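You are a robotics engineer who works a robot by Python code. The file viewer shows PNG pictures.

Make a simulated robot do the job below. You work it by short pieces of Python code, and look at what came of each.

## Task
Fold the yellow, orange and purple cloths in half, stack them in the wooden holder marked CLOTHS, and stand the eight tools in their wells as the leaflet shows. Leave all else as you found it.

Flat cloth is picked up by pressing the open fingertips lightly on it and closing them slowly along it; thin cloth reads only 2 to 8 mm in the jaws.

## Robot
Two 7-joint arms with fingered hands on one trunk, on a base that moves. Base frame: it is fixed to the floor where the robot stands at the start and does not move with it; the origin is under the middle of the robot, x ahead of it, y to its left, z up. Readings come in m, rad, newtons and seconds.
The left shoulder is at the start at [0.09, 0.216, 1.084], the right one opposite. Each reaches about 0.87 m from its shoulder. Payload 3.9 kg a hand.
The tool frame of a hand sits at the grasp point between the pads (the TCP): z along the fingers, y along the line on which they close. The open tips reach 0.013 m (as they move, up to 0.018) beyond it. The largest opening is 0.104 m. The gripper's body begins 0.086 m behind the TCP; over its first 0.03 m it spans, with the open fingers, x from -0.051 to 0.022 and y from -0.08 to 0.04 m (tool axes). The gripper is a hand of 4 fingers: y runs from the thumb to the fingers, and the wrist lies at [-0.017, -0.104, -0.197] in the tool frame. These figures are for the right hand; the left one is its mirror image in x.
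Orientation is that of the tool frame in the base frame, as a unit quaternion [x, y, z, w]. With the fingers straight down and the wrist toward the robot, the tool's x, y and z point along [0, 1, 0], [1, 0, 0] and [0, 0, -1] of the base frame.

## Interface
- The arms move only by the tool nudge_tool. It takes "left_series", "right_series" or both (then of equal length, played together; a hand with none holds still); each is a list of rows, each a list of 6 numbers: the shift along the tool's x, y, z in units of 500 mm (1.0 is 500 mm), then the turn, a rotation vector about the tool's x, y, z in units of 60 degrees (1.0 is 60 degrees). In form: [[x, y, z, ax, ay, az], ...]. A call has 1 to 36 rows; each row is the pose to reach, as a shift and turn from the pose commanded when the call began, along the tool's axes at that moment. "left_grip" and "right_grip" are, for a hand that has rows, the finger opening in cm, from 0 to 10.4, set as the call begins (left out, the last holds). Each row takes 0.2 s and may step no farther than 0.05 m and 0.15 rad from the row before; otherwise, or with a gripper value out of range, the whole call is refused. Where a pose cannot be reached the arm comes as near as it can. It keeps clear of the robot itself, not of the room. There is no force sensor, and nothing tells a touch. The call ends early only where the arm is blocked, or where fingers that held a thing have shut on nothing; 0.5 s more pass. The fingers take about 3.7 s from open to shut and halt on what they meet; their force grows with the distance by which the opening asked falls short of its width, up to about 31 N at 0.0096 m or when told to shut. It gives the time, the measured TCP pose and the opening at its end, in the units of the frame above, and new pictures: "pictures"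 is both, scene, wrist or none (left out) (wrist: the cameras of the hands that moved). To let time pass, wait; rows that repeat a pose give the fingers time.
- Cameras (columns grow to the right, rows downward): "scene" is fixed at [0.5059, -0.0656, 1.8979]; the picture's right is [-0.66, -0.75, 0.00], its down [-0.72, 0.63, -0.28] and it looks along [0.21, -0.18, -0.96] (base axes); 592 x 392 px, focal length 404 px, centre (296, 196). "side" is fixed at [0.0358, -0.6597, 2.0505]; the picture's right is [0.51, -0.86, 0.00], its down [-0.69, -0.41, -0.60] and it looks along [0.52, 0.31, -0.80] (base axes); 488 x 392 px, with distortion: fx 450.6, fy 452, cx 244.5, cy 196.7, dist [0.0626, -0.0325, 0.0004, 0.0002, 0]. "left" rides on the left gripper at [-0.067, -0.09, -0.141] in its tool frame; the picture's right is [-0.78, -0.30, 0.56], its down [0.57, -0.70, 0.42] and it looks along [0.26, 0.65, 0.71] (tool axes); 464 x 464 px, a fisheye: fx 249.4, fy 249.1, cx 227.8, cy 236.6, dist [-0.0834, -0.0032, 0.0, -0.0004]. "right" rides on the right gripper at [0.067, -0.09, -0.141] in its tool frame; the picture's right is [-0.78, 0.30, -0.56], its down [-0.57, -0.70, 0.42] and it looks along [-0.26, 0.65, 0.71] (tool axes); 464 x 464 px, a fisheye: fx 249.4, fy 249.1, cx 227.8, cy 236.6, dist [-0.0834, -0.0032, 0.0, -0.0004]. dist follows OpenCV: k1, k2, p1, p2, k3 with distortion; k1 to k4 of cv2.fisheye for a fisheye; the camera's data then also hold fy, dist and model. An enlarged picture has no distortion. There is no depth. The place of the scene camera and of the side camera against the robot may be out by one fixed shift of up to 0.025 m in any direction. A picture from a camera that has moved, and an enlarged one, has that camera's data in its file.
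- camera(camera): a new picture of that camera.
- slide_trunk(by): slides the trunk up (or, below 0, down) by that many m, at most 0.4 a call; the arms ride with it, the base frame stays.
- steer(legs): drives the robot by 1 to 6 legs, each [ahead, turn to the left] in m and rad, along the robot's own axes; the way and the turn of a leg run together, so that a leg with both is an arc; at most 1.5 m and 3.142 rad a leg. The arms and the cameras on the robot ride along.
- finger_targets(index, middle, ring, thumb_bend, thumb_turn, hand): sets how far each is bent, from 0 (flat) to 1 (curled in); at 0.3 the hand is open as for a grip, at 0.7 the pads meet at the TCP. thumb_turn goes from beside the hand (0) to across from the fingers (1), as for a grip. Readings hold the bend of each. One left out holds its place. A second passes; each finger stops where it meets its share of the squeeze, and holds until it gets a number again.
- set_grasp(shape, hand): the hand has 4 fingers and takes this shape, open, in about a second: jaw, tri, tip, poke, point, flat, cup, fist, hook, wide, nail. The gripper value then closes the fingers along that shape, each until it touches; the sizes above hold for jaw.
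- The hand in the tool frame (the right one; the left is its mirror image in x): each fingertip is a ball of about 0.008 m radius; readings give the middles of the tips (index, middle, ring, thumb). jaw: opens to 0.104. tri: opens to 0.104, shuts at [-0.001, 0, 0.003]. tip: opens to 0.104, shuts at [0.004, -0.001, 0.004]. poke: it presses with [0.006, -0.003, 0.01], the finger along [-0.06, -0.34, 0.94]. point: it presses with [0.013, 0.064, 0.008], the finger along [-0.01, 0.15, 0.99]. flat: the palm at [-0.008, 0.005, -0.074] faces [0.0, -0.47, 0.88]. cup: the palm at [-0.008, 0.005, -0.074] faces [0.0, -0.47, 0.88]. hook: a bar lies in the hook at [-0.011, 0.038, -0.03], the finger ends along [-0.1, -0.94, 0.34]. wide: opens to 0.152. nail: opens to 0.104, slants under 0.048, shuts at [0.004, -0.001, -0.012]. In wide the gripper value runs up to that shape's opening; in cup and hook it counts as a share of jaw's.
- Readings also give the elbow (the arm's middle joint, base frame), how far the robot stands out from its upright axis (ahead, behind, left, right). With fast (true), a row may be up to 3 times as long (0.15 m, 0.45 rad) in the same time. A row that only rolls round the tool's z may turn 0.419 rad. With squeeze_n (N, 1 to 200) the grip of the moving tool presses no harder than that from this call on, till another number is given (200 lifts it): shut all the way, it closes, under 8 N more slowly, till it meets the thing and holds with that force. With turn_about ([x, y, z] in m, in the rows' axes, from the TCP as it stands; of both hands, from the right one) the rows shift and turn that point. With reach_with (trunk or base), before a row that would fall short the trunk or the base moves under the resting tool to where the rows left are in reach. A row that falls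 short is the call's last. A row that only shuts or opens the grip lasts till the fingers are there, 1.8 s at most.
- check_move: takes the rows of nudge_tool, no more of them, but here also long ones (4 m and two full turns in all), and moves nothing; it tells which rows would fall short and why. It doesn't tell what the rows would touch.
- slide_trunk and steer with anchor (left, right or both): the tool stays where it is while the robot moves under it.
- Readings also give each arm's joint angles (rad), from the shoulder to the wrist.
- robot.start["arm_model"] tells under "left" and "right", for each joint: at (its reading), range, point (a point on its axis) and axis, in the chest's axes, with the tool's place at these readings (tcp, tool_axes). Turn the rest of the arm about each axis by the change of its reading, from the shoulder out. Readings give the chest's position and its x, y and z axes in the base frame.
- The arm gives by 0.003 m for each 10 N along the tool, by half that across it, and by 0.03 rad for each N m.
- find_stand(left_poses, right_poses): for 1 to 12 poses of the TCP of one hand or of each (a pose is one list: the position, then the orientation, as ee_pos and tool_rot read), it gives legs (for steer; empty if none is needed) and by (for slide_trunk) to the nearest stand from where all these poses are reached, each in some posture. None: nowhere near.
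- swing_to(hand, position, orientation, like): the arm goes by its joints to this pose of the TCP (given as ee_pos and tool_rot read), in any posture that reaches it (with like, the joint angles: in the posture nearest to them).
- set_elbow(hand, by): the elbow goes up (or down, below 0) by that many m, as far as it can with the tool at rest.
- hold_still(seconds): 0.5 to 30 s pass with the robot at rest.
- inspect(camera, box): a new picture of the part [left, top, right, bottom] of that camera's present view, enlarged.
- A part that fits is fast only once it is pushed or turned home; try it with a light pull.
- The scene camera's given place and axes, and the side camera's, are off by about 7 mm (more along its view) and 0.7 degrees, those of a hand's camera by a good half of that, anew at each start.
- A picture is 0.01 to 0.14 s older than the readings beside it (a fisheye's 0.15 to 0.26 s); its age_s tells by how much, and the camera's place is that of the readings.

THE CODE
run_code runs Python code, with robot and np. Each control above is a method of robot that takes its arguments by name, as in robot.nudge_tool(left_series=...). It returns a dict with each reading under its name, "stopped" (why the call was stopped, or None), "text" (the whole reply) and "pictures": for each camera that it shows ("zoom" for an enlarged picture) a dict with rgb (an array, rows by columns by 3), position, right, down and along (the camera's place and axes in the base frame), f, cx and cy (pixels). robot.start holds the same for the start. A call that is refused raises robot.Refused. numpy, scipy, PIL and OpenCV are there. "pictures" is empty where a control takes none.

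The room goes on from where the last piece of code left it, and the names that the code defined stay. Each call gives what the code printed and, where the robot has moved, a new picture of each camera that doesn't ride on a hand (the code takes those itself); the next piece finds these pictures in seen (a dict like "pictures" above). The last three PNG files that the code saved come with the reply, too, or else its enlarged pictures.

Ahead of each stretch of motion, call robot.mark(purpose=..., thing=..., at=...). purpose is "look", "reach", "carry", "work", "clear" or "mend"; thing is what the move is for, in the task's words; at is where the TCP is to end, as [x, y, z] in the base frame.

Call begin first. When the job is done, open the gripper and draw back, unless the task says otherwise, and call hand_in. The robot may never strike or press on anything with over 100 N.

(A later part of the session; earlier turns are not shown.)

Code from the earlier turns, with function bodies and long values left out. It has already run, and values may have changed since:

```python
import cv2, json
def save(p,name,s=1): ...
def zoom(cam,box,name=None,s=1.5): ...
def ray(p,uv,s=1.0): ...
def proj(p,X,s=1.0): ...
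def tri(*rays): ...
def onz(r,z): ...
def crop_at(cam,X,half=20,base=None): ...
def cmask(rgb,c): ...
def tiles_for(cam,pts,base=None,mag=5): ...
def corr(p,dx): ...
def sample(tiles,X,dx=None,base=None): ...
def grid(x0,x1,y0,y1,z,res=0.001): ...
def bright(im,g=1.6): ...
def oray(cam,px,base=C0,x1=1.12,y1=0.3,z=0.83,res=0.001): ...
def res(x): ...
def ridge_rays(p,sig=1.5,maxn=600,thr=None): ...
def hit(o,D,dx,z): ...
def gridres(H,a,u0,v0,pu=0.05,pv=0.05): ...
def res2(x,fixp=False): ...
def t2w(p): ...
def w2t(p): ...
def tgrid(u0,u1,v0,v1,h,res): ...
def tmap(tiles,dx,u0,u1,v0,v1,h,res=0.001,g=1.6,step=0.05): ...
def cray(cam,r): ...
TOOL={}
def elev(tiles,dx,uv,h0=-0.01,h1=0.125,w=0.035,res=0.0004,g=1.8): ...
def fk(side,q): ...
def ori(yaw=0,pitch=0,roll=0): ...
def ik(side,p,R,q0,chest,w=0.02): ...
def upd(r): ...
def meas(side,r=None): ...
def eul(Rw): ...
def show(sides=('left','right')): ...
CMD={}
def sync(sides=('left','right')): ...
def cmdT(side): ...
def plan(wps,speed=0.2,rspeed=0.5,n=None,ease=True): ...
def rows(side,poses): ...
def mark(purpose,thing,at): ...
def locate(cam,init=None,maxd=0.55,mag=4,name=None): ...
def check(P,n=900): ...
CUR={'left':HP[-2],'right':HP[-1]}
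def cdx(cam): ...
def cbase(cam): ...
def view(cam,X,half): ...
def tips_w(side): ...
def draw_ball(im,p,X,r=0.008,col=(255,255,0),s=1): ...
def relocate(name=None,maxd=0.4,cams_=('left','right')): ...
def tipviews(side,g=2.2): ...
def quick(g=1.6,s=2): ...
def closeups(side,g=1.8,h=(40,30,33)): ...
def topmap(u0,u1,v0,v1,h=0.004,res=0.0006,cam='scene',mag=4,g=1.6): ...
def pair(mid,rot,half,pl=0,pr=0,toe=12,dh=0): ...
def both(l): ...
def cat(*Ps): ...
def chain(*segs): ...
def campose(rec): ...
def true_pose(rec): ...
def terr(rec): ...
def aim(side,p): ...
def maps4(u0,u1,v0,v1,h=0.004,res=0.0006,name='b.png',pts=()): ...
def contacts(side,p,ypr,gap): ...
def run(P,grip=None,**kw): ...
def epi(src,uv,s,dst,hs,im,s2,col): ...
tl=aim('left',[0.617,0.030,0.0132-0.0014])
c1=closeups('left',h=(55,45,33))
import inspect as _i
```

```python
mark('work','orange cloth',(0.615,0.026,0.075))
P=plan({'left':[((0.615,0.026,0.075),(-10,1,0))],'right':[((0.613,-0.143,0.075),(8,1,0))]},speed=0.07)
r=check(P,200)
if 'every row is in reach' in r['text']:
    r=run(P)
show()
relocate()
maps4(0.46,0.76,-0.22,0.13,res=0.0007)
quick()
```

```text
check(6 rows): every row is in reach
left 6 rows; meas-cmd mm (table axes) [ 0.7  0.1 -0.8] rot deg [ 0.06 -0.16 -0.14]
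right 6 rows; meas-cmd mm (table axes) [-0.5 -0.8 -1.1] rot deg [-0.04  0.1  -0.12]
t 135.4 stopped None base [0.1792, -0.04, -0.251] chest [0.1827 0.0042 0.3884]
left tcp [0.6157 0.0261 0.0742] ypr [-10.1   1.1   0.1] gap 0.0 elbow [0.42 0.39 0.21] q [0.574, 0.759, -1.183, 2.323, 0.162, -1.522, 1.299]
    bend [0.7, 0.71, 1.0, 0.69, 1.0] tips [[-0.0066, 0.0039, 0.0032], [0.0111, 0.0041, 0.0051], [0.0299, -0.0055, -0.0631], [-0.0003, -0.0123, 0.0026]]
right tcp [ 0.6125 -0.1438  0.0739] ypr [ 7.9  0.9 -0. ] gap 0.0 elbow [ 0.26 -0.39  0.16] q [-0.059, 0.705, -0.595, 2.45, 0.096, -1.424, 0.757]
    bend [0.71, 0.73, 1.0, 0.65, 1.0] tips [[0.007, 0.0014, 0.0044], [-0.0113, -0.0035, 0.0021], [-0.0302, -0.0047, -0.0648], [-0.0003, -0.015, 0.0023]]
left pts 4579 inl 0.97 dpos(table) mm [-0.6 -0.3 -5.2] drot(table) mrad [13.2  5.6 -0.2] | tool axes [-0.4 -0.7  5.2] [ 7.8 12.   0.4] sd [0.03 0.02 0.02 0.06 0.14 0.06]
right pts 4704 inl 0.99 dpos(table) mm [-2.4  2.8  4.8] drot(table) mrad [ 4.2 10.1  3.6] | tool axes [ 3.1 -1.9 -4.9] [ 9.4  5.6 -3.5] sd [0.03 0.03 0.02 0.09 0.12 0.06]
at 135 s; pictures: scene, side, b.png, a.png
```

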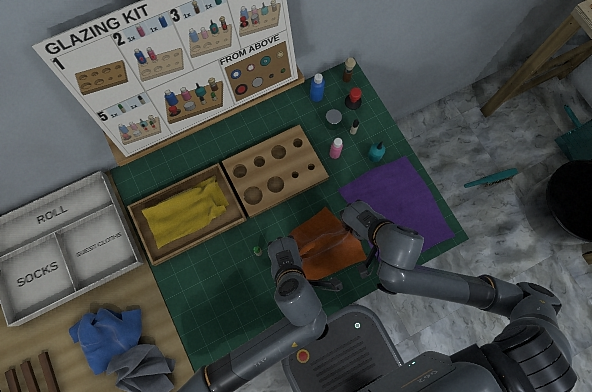

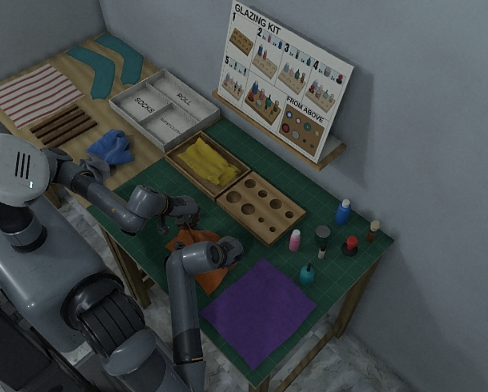

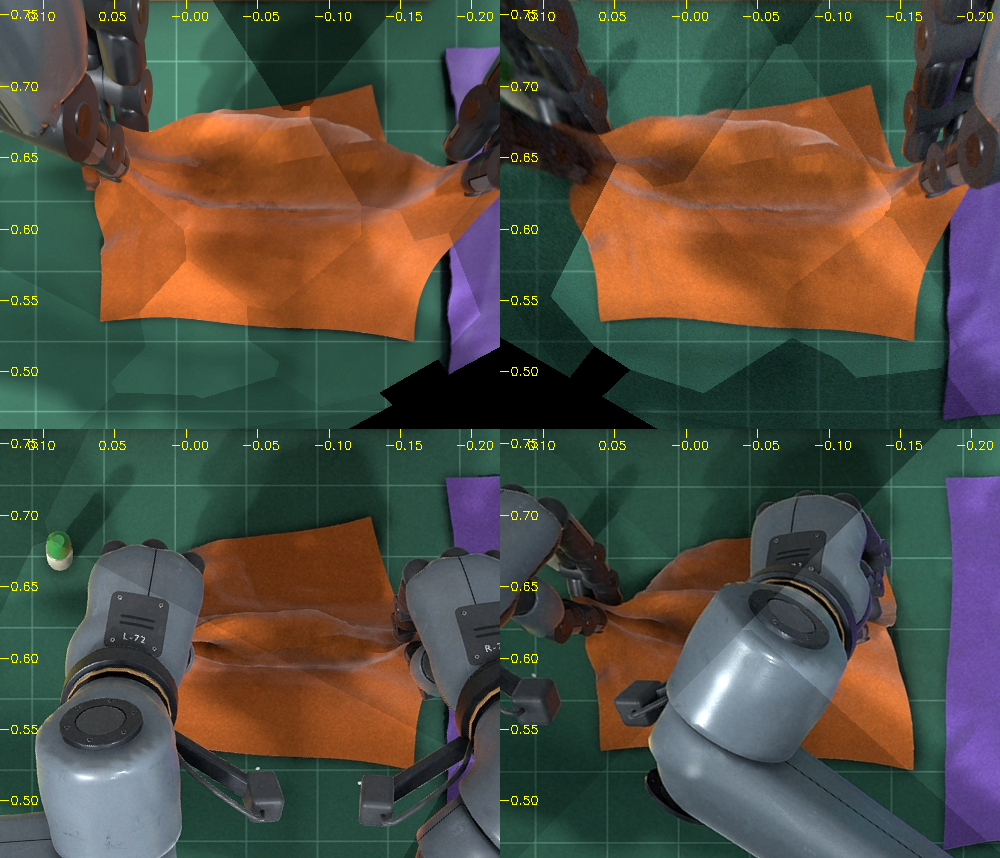

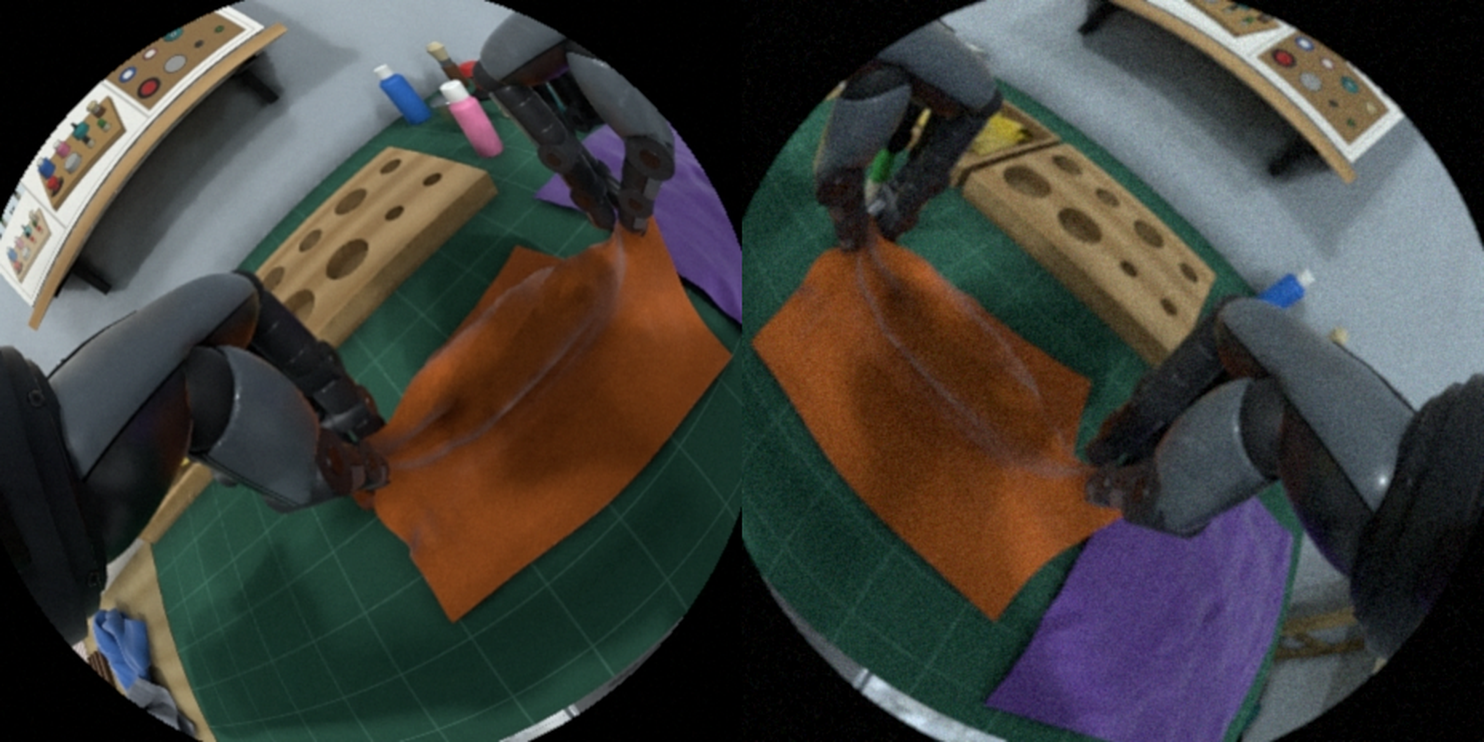

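```python
mark('carry','orange cloth',(0.785,0.296,0.185))
L=[((0.635,0.020,0.150),(-11,0,0)),((0.70,0.022,0.205),(-12,0,0)),((0.765,0.10,0.215),(-12,0,0)),((0.783,0.22,0.20),(-12,0,0)),((0.785,0.296,0.190),(-12,0,0))]
R=[((0.635,-0.147,0.147),(10,0,0)),((0.70,-0.145,0.202),(12,0,0)),((0.765,-0.067,0.212),(12,0,0)),((0.783,0.053,0.20),(12,0,0)),((0.785,0.129,0.190),(12,0,0))]
P=plan({'left':L,'right':R},speed=0.11)
r=check(P,600)
```

```text
check(27 rows): every row is in reach
at 135 s; pictures: scene, side
```

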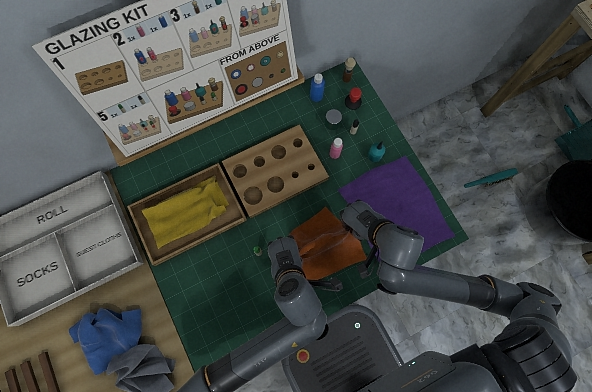

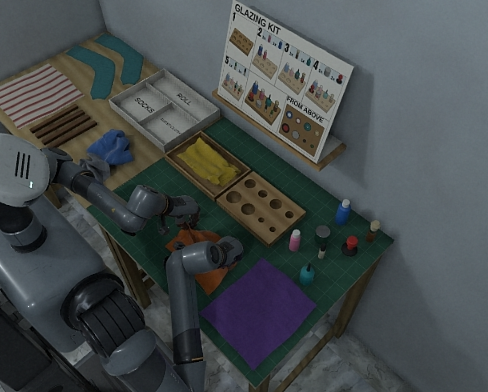

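```python
L=[((0.638,0.020,0.150),(-11,0,0)),((0.715,0.022,0.21),(-12,0,0)),((0.775,0.10,0.218),(-12,0,0)),((0.785,0.22,0.20),(-12,0,0)),((0.785,0.296,0.190),(-12,0,0))]
R=[((0.638,-0.147,0.147),(10,0,0)),((0.715,-0.145,0.207),(12,0,0)),((0.775,-0.067,0.215),(12,0,0)),((0.785,0.053,0.20),(12,0,0)),((0.785,0.129,0.190),(12,0,0))]
P=plan({'left':L,'right':R},speed=0.11)
r=check(P,300)
if 'every row is in reach' in r['text']:
    r=run(P)
show()
quick()
X=t2w([0.79,0.21,0.10])
save(np.hstack([bright(view('scene',X,70)['rgb'],1.6),bright(view('side',X,60)['rgb'],1.6)]),'b.png')
```

```text
check(27 rows): every row is in reach
left 27 rows; meas-cmd mm (table axes) [ 0.9  0.1 -2.1] rot deg [ 0.16  0.17 -0.05]
right 27 rows; meas-cmd mm (table axes) [ 0.4 -0.6 -1.6] rot deg [ 0.16  0.04 -0.15]
t 141.2 stopped None base [0.1792, -0.04, -0.251] chest [0.1828 0.0044 0.3876]
left tcp [0.7859 0.2961 0.1879] ypr [-12.   -0.2   0.1] gap 0.0 elbow [0.38 0.48 0.3 ] q [0.496, 1.162, -0.396, 1.984, 1.002, -1.223, 0.503]
    bend [0.7, 0.71, 1.0, 0.69, 1.0] tips [[-0.0066, 0.0039, 0.0032], [0.0111, 0.0023, 0.0042], [0.0299, -0.0055, -0.0631], [-0.0003, -0.0123, 0.0026]]
right tcp [0.7854 0.1284 0.1884] ypr [11.9 -0.   0.2] gap 0.0 elbow [ 0.54 -0.21  0.28] q [1.1, 0.234, -0.955, 1.553, 0.503, -1.534, 1.059]
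    bend [0.71, 0.73, 1.0, 0.65, 1.0] tips [[0.007, 0.0014, 0.0044], [-0.0113, -0.0035, 0.0021], [-0.0302, -0.0047, -0.0648], [-0.0003, -0.015, 0.0023]]
at 141 s; pictures: scene, side, a.png, b.png
```

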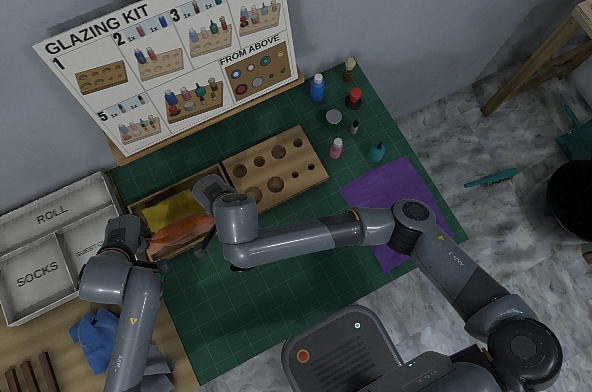

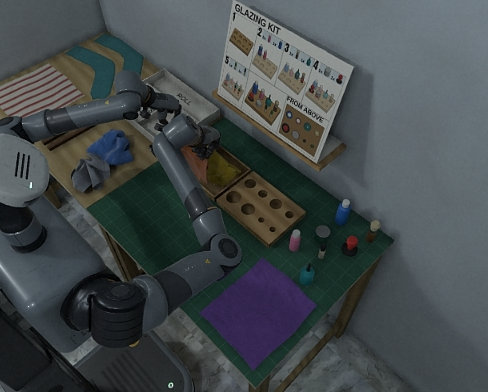

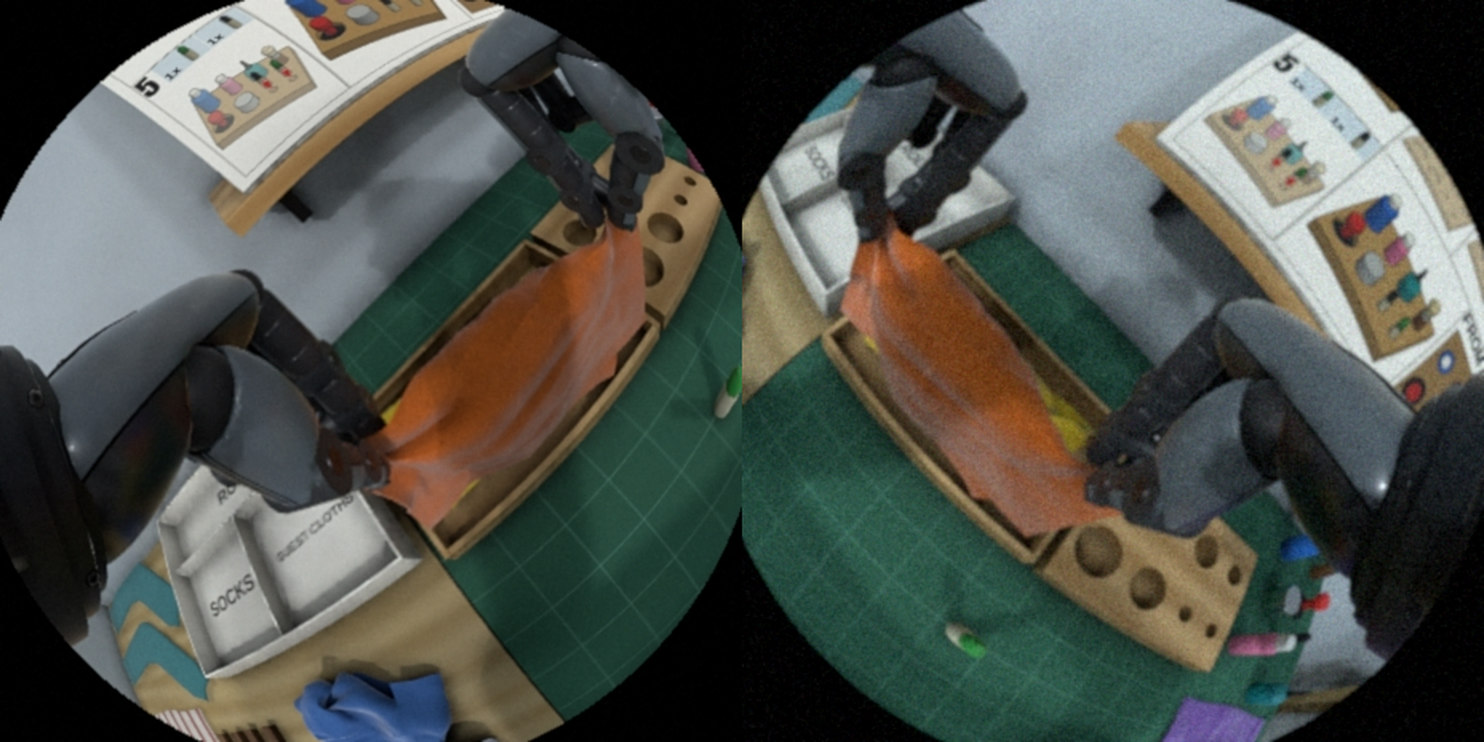

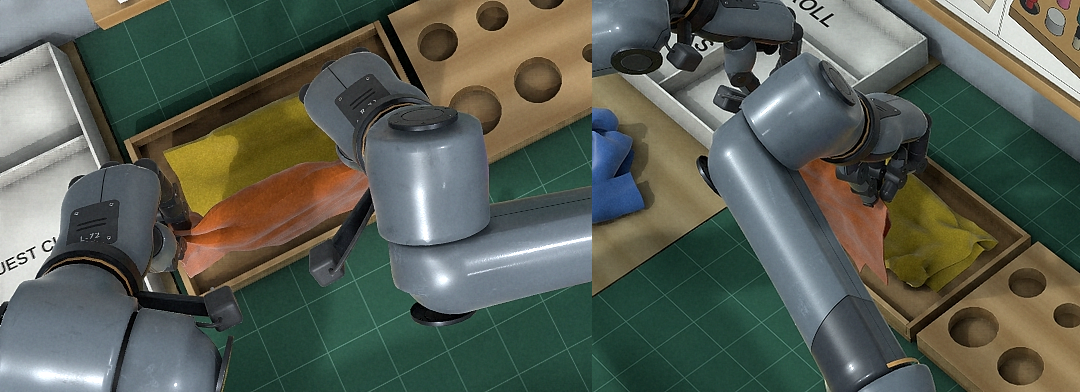

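```python
show()
relocate(maxd=0.45)
ims=[]
for cam,X,half in (('left',[0.785,0.13,0.09],45),('right',[0.785,0.29,0.09],45),('side',[0.785,0.13,0.10],28)):
    q=view(cam,t2w(X),half);globals()['Q_'+cam]=q
    im=bright(q['rgb'],1.5).copy();ims.append(np.pad(im,((0,464-im.shape[0]),(0,0),(0,0))))
save(np.hstack(ims),'a.png')
ims=[]
for cam,X,half in (('left',[0.785,0.29,0.07],45),('right',[0.785,0.13,0.07],45),('scene',[0.785,0.29,0.10],28)):
    q=view(cam,t2w(X),half);globals()['Q2_'+cam]=q
    im=bright(q['rgb'],1.5).copy();ims.append(np.pad(im,((0,464-im.shape[0]),(0,0),(0,0))))
save(np.hstack(ims),'b.png')
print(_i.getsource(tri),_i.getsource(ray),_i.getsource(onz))
```

```text
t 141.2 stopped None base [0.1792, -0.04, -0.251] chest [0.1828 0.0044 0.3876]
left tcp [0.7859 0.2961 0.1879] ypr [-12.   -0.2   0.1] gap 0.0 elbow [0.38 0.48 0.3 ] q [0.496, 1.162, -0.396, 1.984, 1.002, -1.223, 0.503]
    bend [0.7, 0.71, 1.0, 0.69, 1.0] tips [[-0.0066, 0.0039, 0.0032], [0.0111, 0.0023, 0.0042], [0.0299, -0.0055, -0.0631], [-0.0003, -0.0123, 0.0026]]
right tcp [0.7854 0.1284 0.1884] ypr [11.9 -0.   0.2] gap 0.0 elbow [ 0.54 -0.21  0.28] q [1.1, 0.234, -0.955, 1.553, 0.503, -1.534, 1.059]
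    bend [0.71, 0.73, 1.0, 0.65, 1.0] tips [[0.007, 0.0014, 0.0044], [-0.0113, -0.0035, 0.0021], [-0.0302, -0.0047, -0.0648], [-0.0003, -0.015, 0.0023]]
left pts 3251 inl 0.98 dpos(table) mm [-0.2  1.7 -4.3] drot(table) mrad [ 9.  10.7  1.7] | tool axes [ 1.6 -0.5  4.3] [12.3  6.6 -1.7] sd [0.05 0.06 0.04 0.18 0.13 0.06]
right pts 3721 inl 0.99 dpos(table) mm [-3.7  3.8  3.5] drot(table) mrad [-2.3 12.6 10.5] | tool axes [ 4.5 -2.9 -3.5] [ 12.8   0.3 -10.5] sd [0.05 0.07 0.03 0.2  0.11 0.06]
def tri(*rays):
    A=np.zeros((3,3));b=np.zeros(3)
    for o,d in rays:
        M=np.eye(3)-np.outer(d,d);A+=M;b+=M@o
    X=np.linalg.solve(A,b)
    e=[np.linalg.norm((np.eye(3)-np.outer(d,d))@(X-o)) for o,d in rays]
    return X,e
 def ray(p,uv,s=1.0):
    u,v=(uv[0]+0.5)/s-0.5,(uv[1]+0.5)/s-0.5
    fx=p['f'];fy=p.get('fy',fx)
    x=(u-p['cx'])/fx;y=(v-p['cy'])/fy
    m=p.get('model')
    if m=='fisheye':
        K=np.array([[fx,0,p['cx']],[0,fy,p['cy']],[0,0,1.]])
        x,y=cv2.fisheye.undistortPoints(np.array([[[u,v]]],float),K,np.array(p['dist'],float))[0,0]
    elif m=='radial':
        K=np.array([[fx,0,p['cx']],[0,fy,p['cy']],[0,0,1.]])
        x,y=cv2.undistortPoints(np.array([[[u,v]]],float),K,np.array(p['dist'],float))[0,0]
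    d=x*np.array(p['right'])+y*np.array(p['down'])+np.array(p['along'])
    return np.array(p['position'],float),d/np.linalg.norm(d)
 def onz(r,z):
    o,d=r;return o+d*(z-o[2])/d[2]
at 141 s; pictures: a.png, b.png
```

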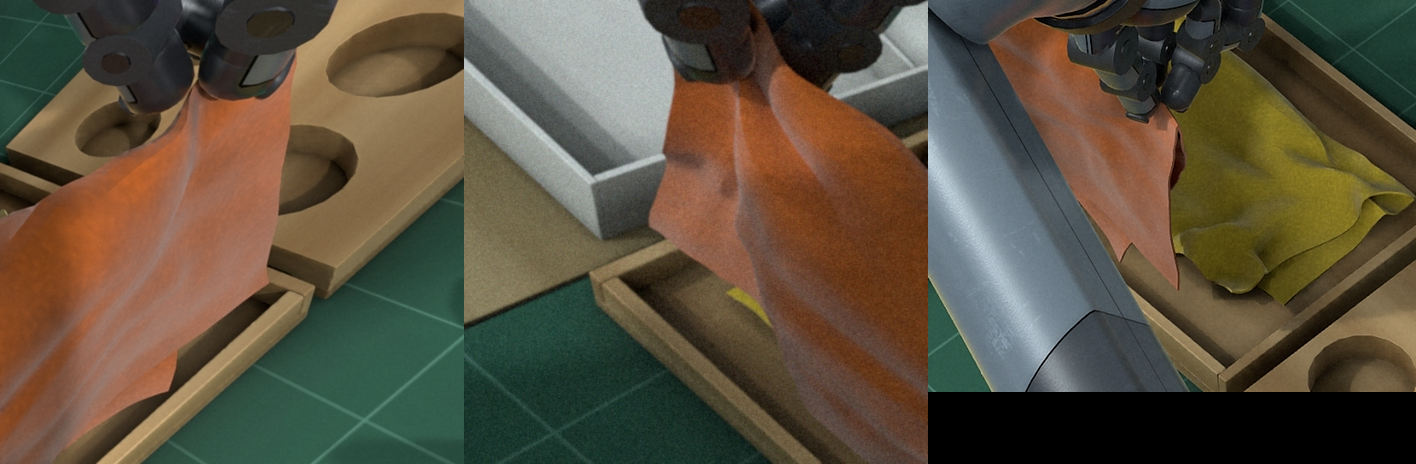

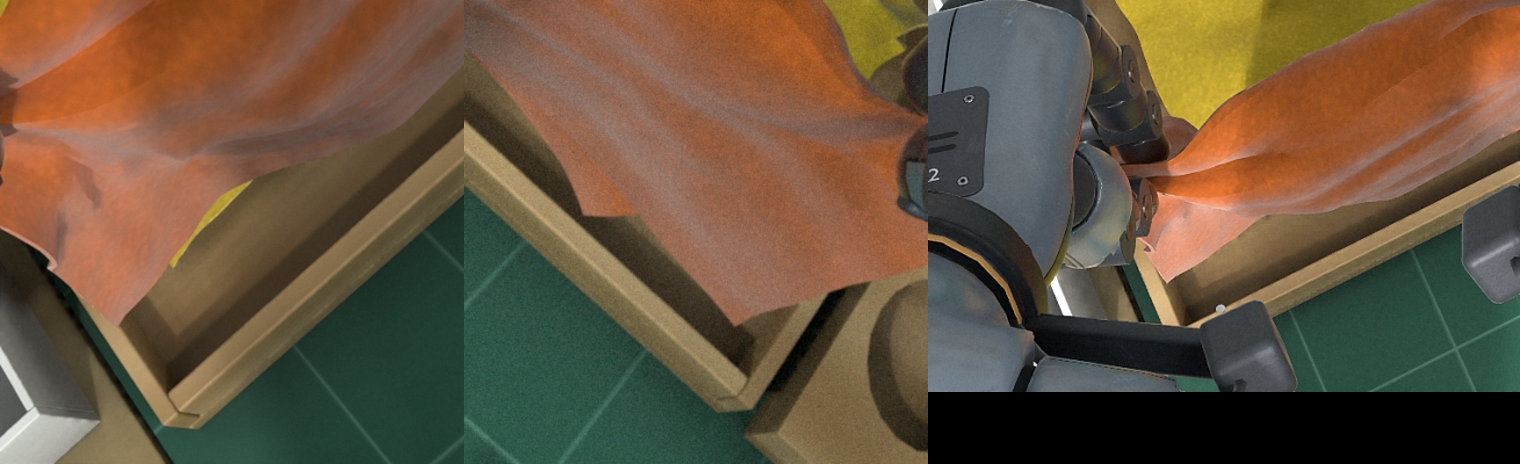

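```python
for nm,rs in {'A':[(Q_left,(268,283)),(Q_side,(251,289)),(Q2_right,(271,326))],'B':[(Q_left,(168,392)),(Q_side,(195,262)),(Q2_right,(119,215))],'C':[(Q_right,(186,224)),(Q2_left,(120,325)),(Q2_scene,(238,282))]}.items():
    X,e=tri(*[ray(q,uv) for q,uv in rs]);print(nm,np.round(w2t(X),4),np.round(e,4))
for s in ('left','right'): print(s,np.round(w2t(true_pose(CUR[s])[0]),4))
maps4(0.74,0.96,0.05,0.37,h=0.015,res=0.0005)
```

```text
A [0.7645 0.1082 0.0686] [0.0005 0.0008 0.0003]
B [0.7666 0.1537 0.046 ] [0.0009 0.0014 0.0004]
C [0.7745 0.3252 0.0761] [0.0004 0.0008 0.0004]
left [0.7865 0.2952 0.1868]
right [0.7854 0.1274 0.1851]
at 141 s; pictures: b.png
```

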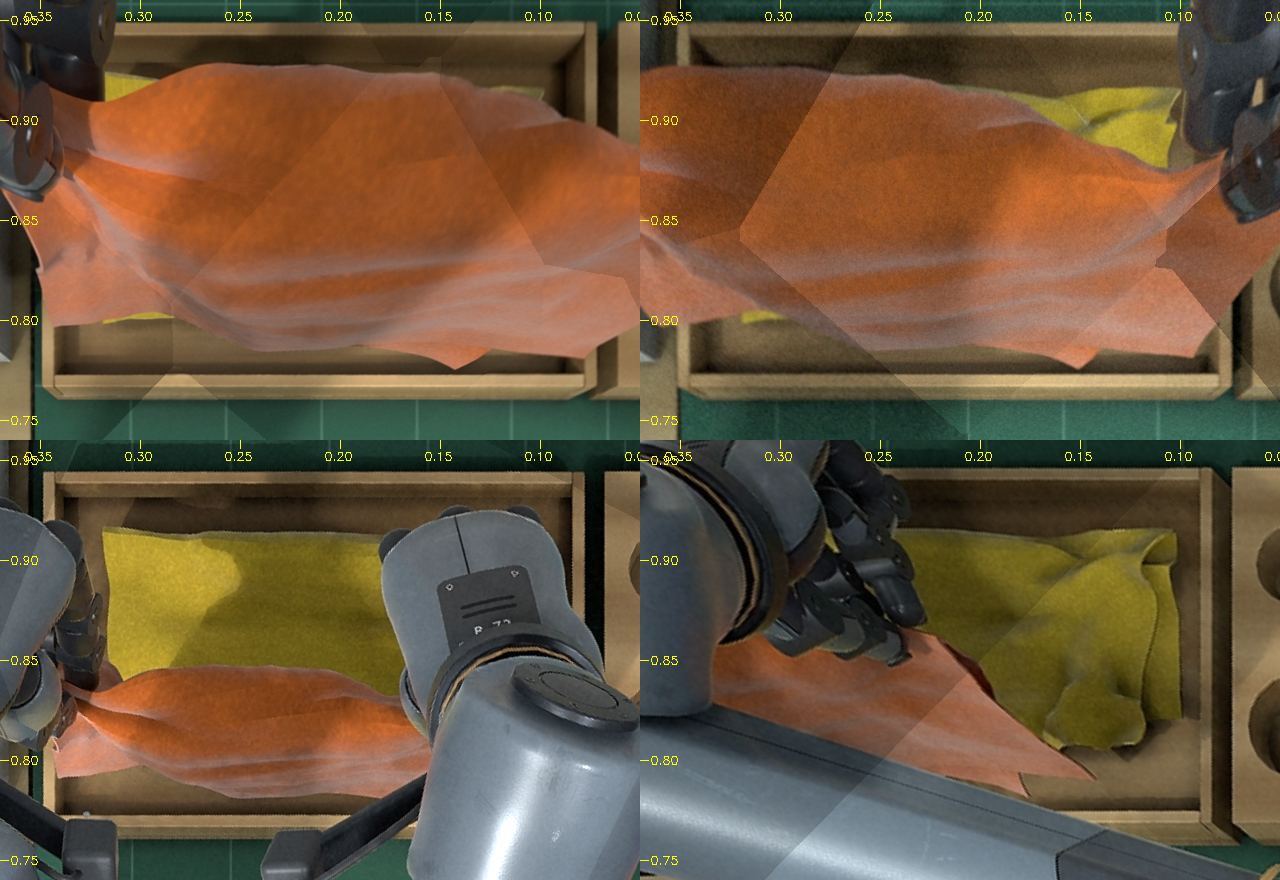

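```python
mark('work','orange cloth',(0.785,0.2995,0.178))
P=plan({'left':[((0.785,0.2995,0.180),(-12,0,0))],'right':[((0.785,0.1235,0.182),(12,0,0))]},n=4)
r=run(P)
show()
relocate(maxd=0.45)
def hang_views(uc=0.785,hc=0.08):
    ims=[]
    for cam,X,half in (('left',[uc,0.13,hc],50),('right',[uc,0.29,hc],50),('side',[uc,0.13,hc+0.02],28)):
        q=view(cam,t2w(X),half);globals()['Q_'+cam]=q
        im=bright(q['rgb'],1.5).copy();ims.append(np.pad(im,((0,464-im.shape[0]),(0,0),(0,0))))
    a=np.hstack(ims);ims=[]
    for cam,X,half in (('left',[uc,0.27,hc-0.02],50),('right',[uc,0.15,hc-0.02],50),('scene',[uc,0.24,hc+0.04],36)):
        q=view(cam,t2w(X),half);globals()['Q2_'+cam]=q
        im=bright(q['rgb'],1.5).copy();ims.append(np.pad(im,((0,464-im.shape[0]),(0,0),(0,0))))
    b=np.hstack(ims);W=max(a.shape[1],b.shape[1])
    save(np.vstack([np.pad(x,((0,0),(0,W-x.shape[1]),(0,0))) for x in (a,b)]),'b.png')
hang_views();quick()
```

```text
left 4 rows; meas-cmd mm (table axes) [ 0.2 -0.3 -2. ] rot deg [ 0.16  0.17 -0.05]
right 4 rows; meas-cmd mm (table axes) [-0.3  0.1 -1. ] rot deg [ 0.16  0.04 -0.07]
t 142.6 stopped None base [0.1792, -0.04, -0.251] chest [0.1828 0.0044 0.3877]
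left tcp [0.7852 0.2992 0.178 ] ypr [-12.   -0.2   0.1] gap 0.0 elbow [0.37 0.48 0.3 ] q [0.475, 1.161, -0.398, 1.979, 0.991, -1.203, 0.496]
    bend [0.7, 0.71, 1.0, 0.69, 1.0] tips [[-0.0066, 0.0039, 0.0032], [0.0111, 0.0023, 0.0042], [0.0299, -0.0055, -0.0631], [-0.0003, -0.0123, 0.0026]]
right tcp [0.7847 0.1236 0.181 ] ypr [11.9 -0.   0.2] gap 0.0 elbow [ 0.53 -0.21  0.27] q [1.079, 0.246, -0.96, 1.567, 0.492, -1.525, 1.058]
    bend [0.71, 0.73, 1.0, 0.65, 1.0] tips [[0.007, 0.0014, 0.0044], [-0.0113, -0.0035, 0.0021], [-0.0302, -0.0047, -0.0648], [-0.0003, -0.015, 0.0023]]
left pts 3743 inl 0.98 dpos(table) mm [-0.3  1.7 -4.2] drot(table) mrad [ 8.9 10.7  1.7] | tool axes [ 1.6 -0.6  4.2] [12.3  6.5 -1.7] sd [0.04 0.06 0.03 0.16 0.11 0.06]
right pts 3751 inl 0.98 dpos(table) mm [-3.9  3.6  3.5] drot(table) mrad [-1.4 12.2 10.9] | tool axes [ 4.4 -3.  -3.5] [ 12.2   1.2 -10.8] sd [0.05 0.07 0.03 0.2  0.11 0.06]
at 143 s; pictures: scene, side, b.png, a.png
```

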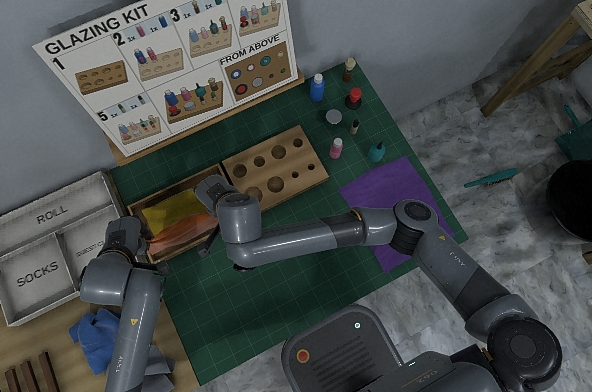

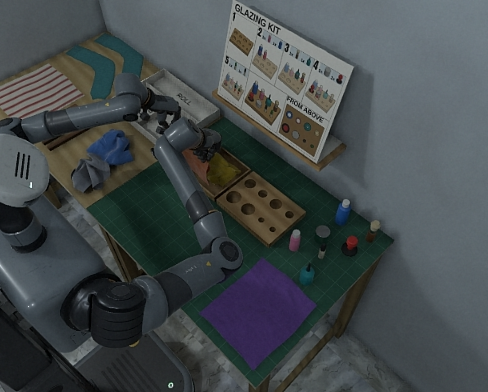

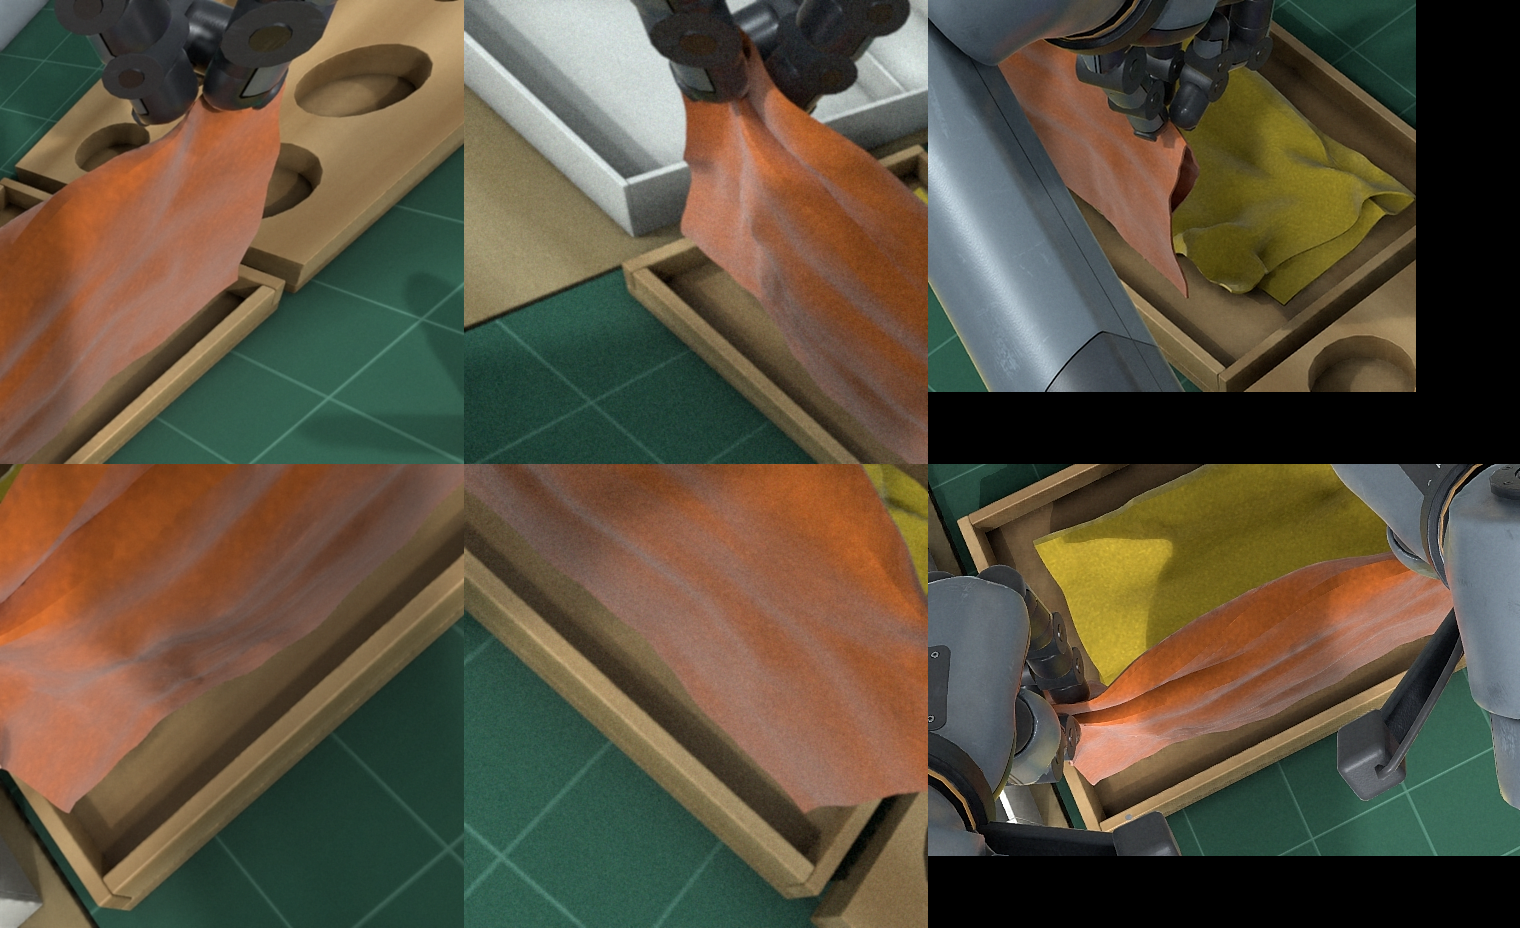

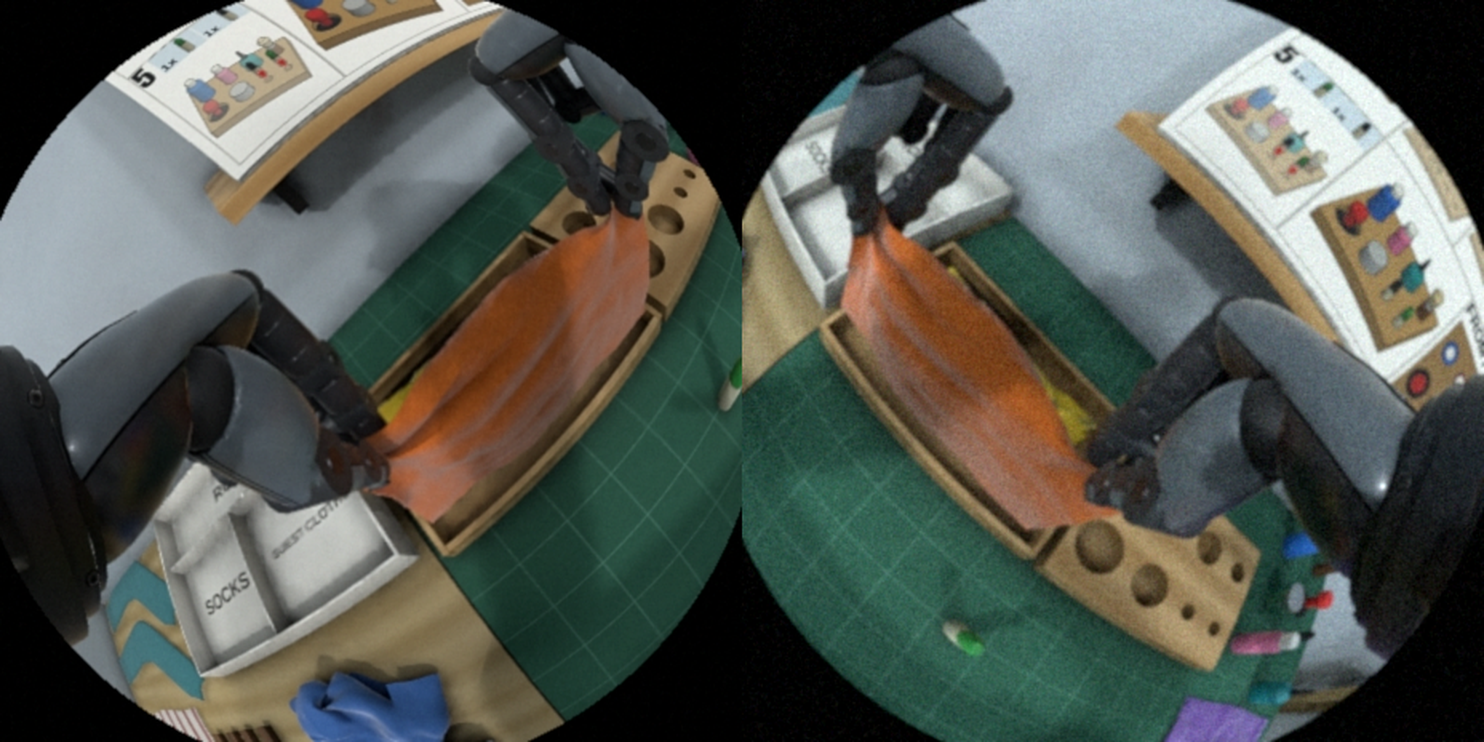

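```python
mark('carry','orange cloth',(0.895,0.2985,0.048))
def lay(path,vl,vr,dh=0.002,yl=-12,yr=12):
    return {'left':[((u,vl,h),(yl,p,0)) for u,h,p in path],'right':[((u,vr,h+dh),(yr,p,0)) for u,h,p in path]}
P=plan(lay([(0.790,0.148,0),(0.806,0.128,0),(0.838,0.108,1)],0.2985,0.1235),speed=0.07)
r=check(P,200)
if 'every row is in reach' in r['text']: r=run(P)
show()
relocate(maxd=0.45)
hang_views(0.80,0.04)
maps4(0.74,0.96,0.05,0.37,h=0.015,res=0.0005,name='c.png')
```

```text
check(9 rows): every row is in reach
left 9 rows; meas-cmd mm (table axes) [ 0.5 -0.5 -1.9] rot deg [-0.18  0.08 -0.05]
right 9 rows; meas-cmd mm (table axes) [-0.2 -0.4 -1.4] rot deg [ 0.14  0.23 -0.14]
t 145.3 stopped None base [0.1792, -0.04, -0.251] chest [0.1825 0.0046 0.3877]
left tcp [0.8385 0.298  0.1061] ypr [-12.    1.   -0.2] gap 0.0 elbow [0.4  0.45 0.26] q [0.55, 0.988, -0.543, 1.71, 0.876, -1.056, 0.408]
    bend [0.7, 0.71, 1.0, 0.69, 1.0] tips [[-0.0066, 0.0039, 0.0032], [0.0111, 0.0023, 0.0042], [0.0299, -0.0055, -0.0631], [-0.0003, -0.0123, 0.0026]]
right tcp [0.8378 0.1231 0.1086] ypr [11.9  0.8  0.2] gap 0.0 elbow [ 0.53 -0.19  0.26] q [1.065, 0.182, -1.023, 1.274, 0.452, -1.267, 1.011]
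    bend [0.71, 0.73, 1.0, 0.65, 1.0] tips [[0.007, 0.0014, 0.0044], [-0.0113, -0.0035, 0.0021], [-0.0302, -0.0047, -0.0648], [-0.0003, -0.015, 0.0023]]
left pts 3642 inl 0.97 dpos(table) mm [-0.3  1.4 -5. ] drot(table) mrad [11.2 12.7  0.7] | tool axes [ 1.3 -0.6  4.9] [14.7  8.3 -0.6] sd [0.04 0.03 0.03 0.12 0.13 0.06]
right pts 3827 inl 0.99 dpos(table) mm [-5.3  4.1  3. ] drot(table) mrad [-1.5 13.7 10.9] | tool axes [ 5.1 -4.3 -3. ] [ 13.7   1.5 -10.8] sd [0.04 0.03 0.02 0.1  0.1  0.05]
at 145 s; pictures: scene, side, b.png, c.png
```

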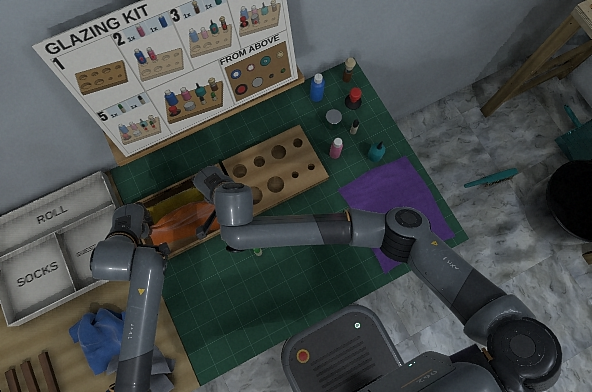

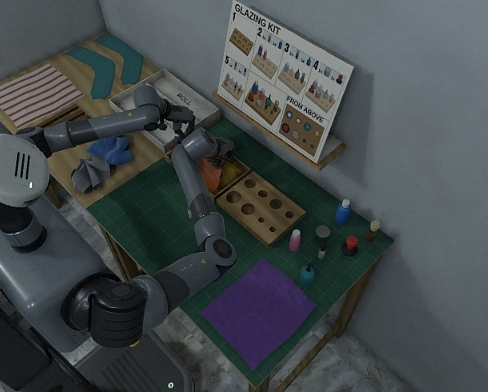

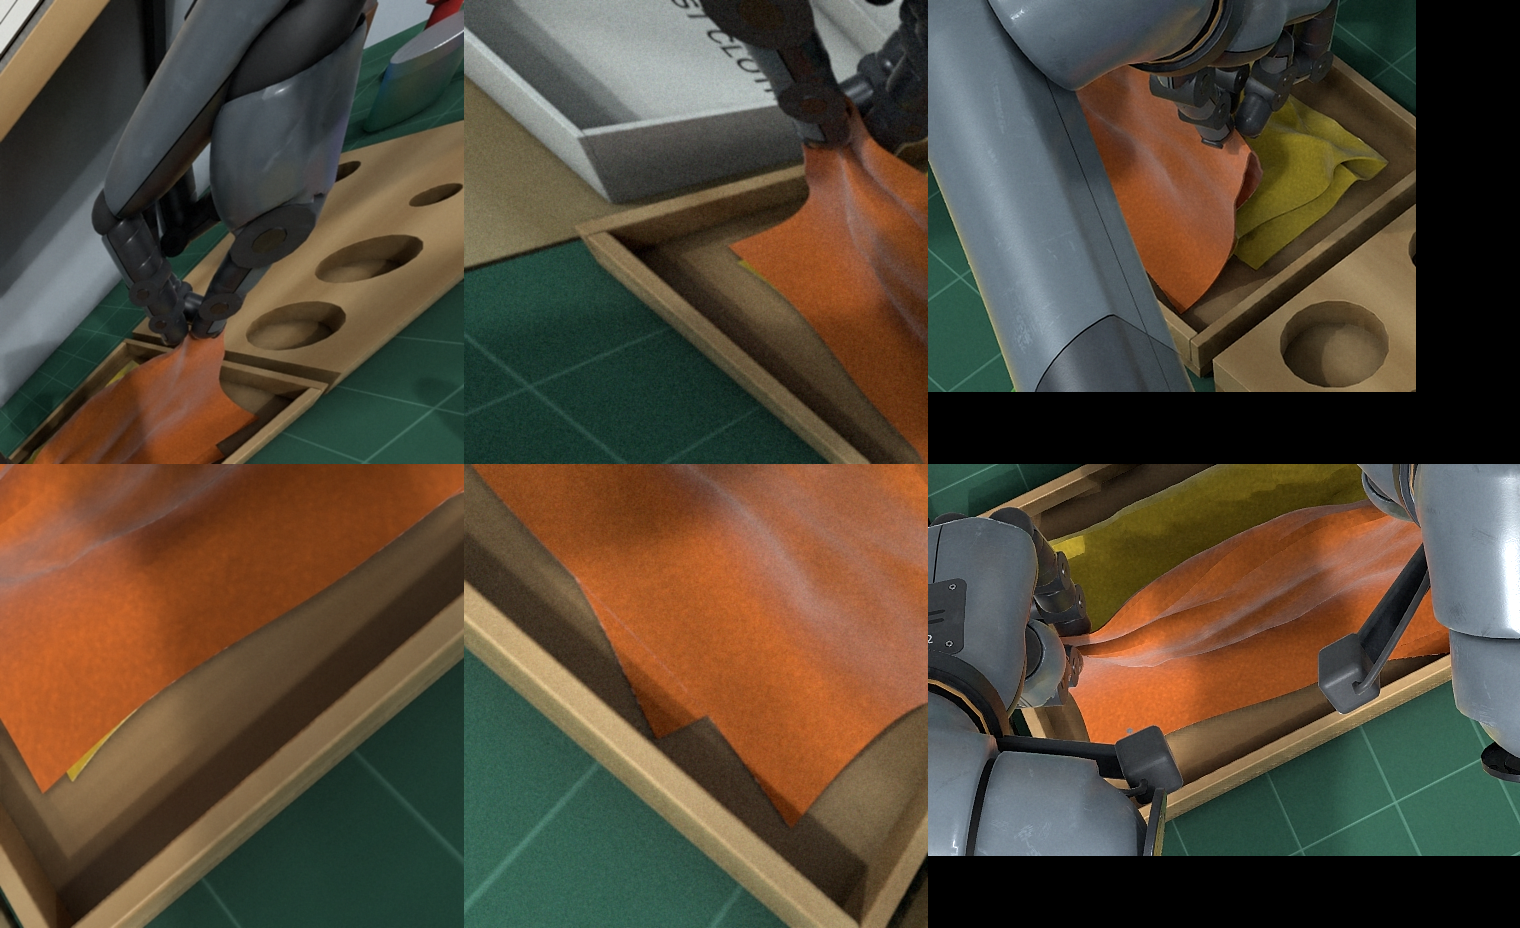

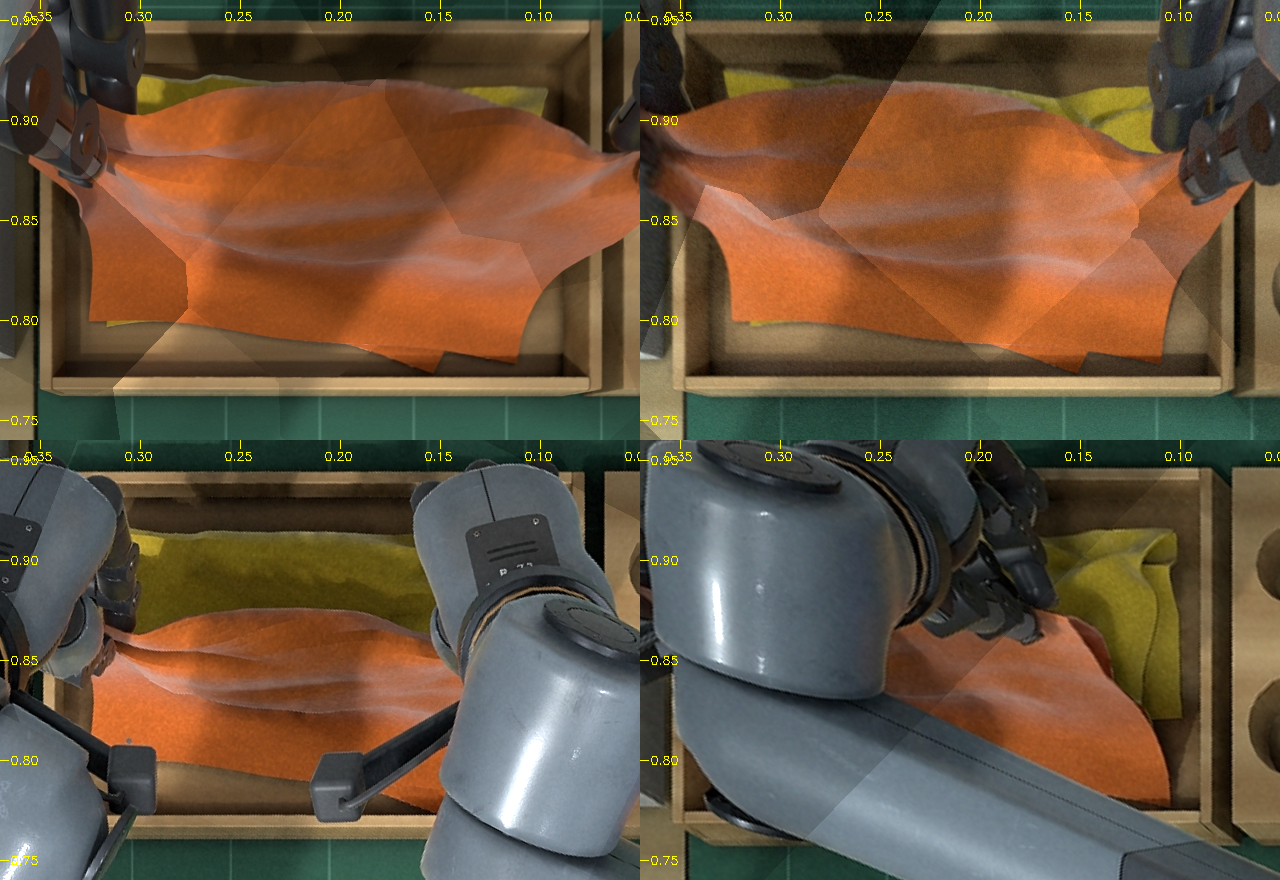

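```python
ims=[]
for cam,X,half in (('right',[0.84,0.31,0.06],38),('left',[0.835,0.32,0.05],45),('scene',[0.85,0.31,0.06],20),('side',[0.85,0.31,0.06],20)):
    q=view(cam,t2w(X),half)
    im=bright(q['rgb'],1.7).copy();ims.append(cv2.resize(im,(int(im.shape[1]*600/im.shape[0]),600),interpolation=cv2.INTER_CUBIC))
save(np.hstack(ims[:2]),'a.png');save(np.hstack(ims[2:]),'b.png')
q=view('side',t2w([0.84,0.12,0.05]),18);save(bright(q['rgb'],1.9),'c.png',2)
```

```text
at 145 s; pictures: a.png, b.png, c.png
```

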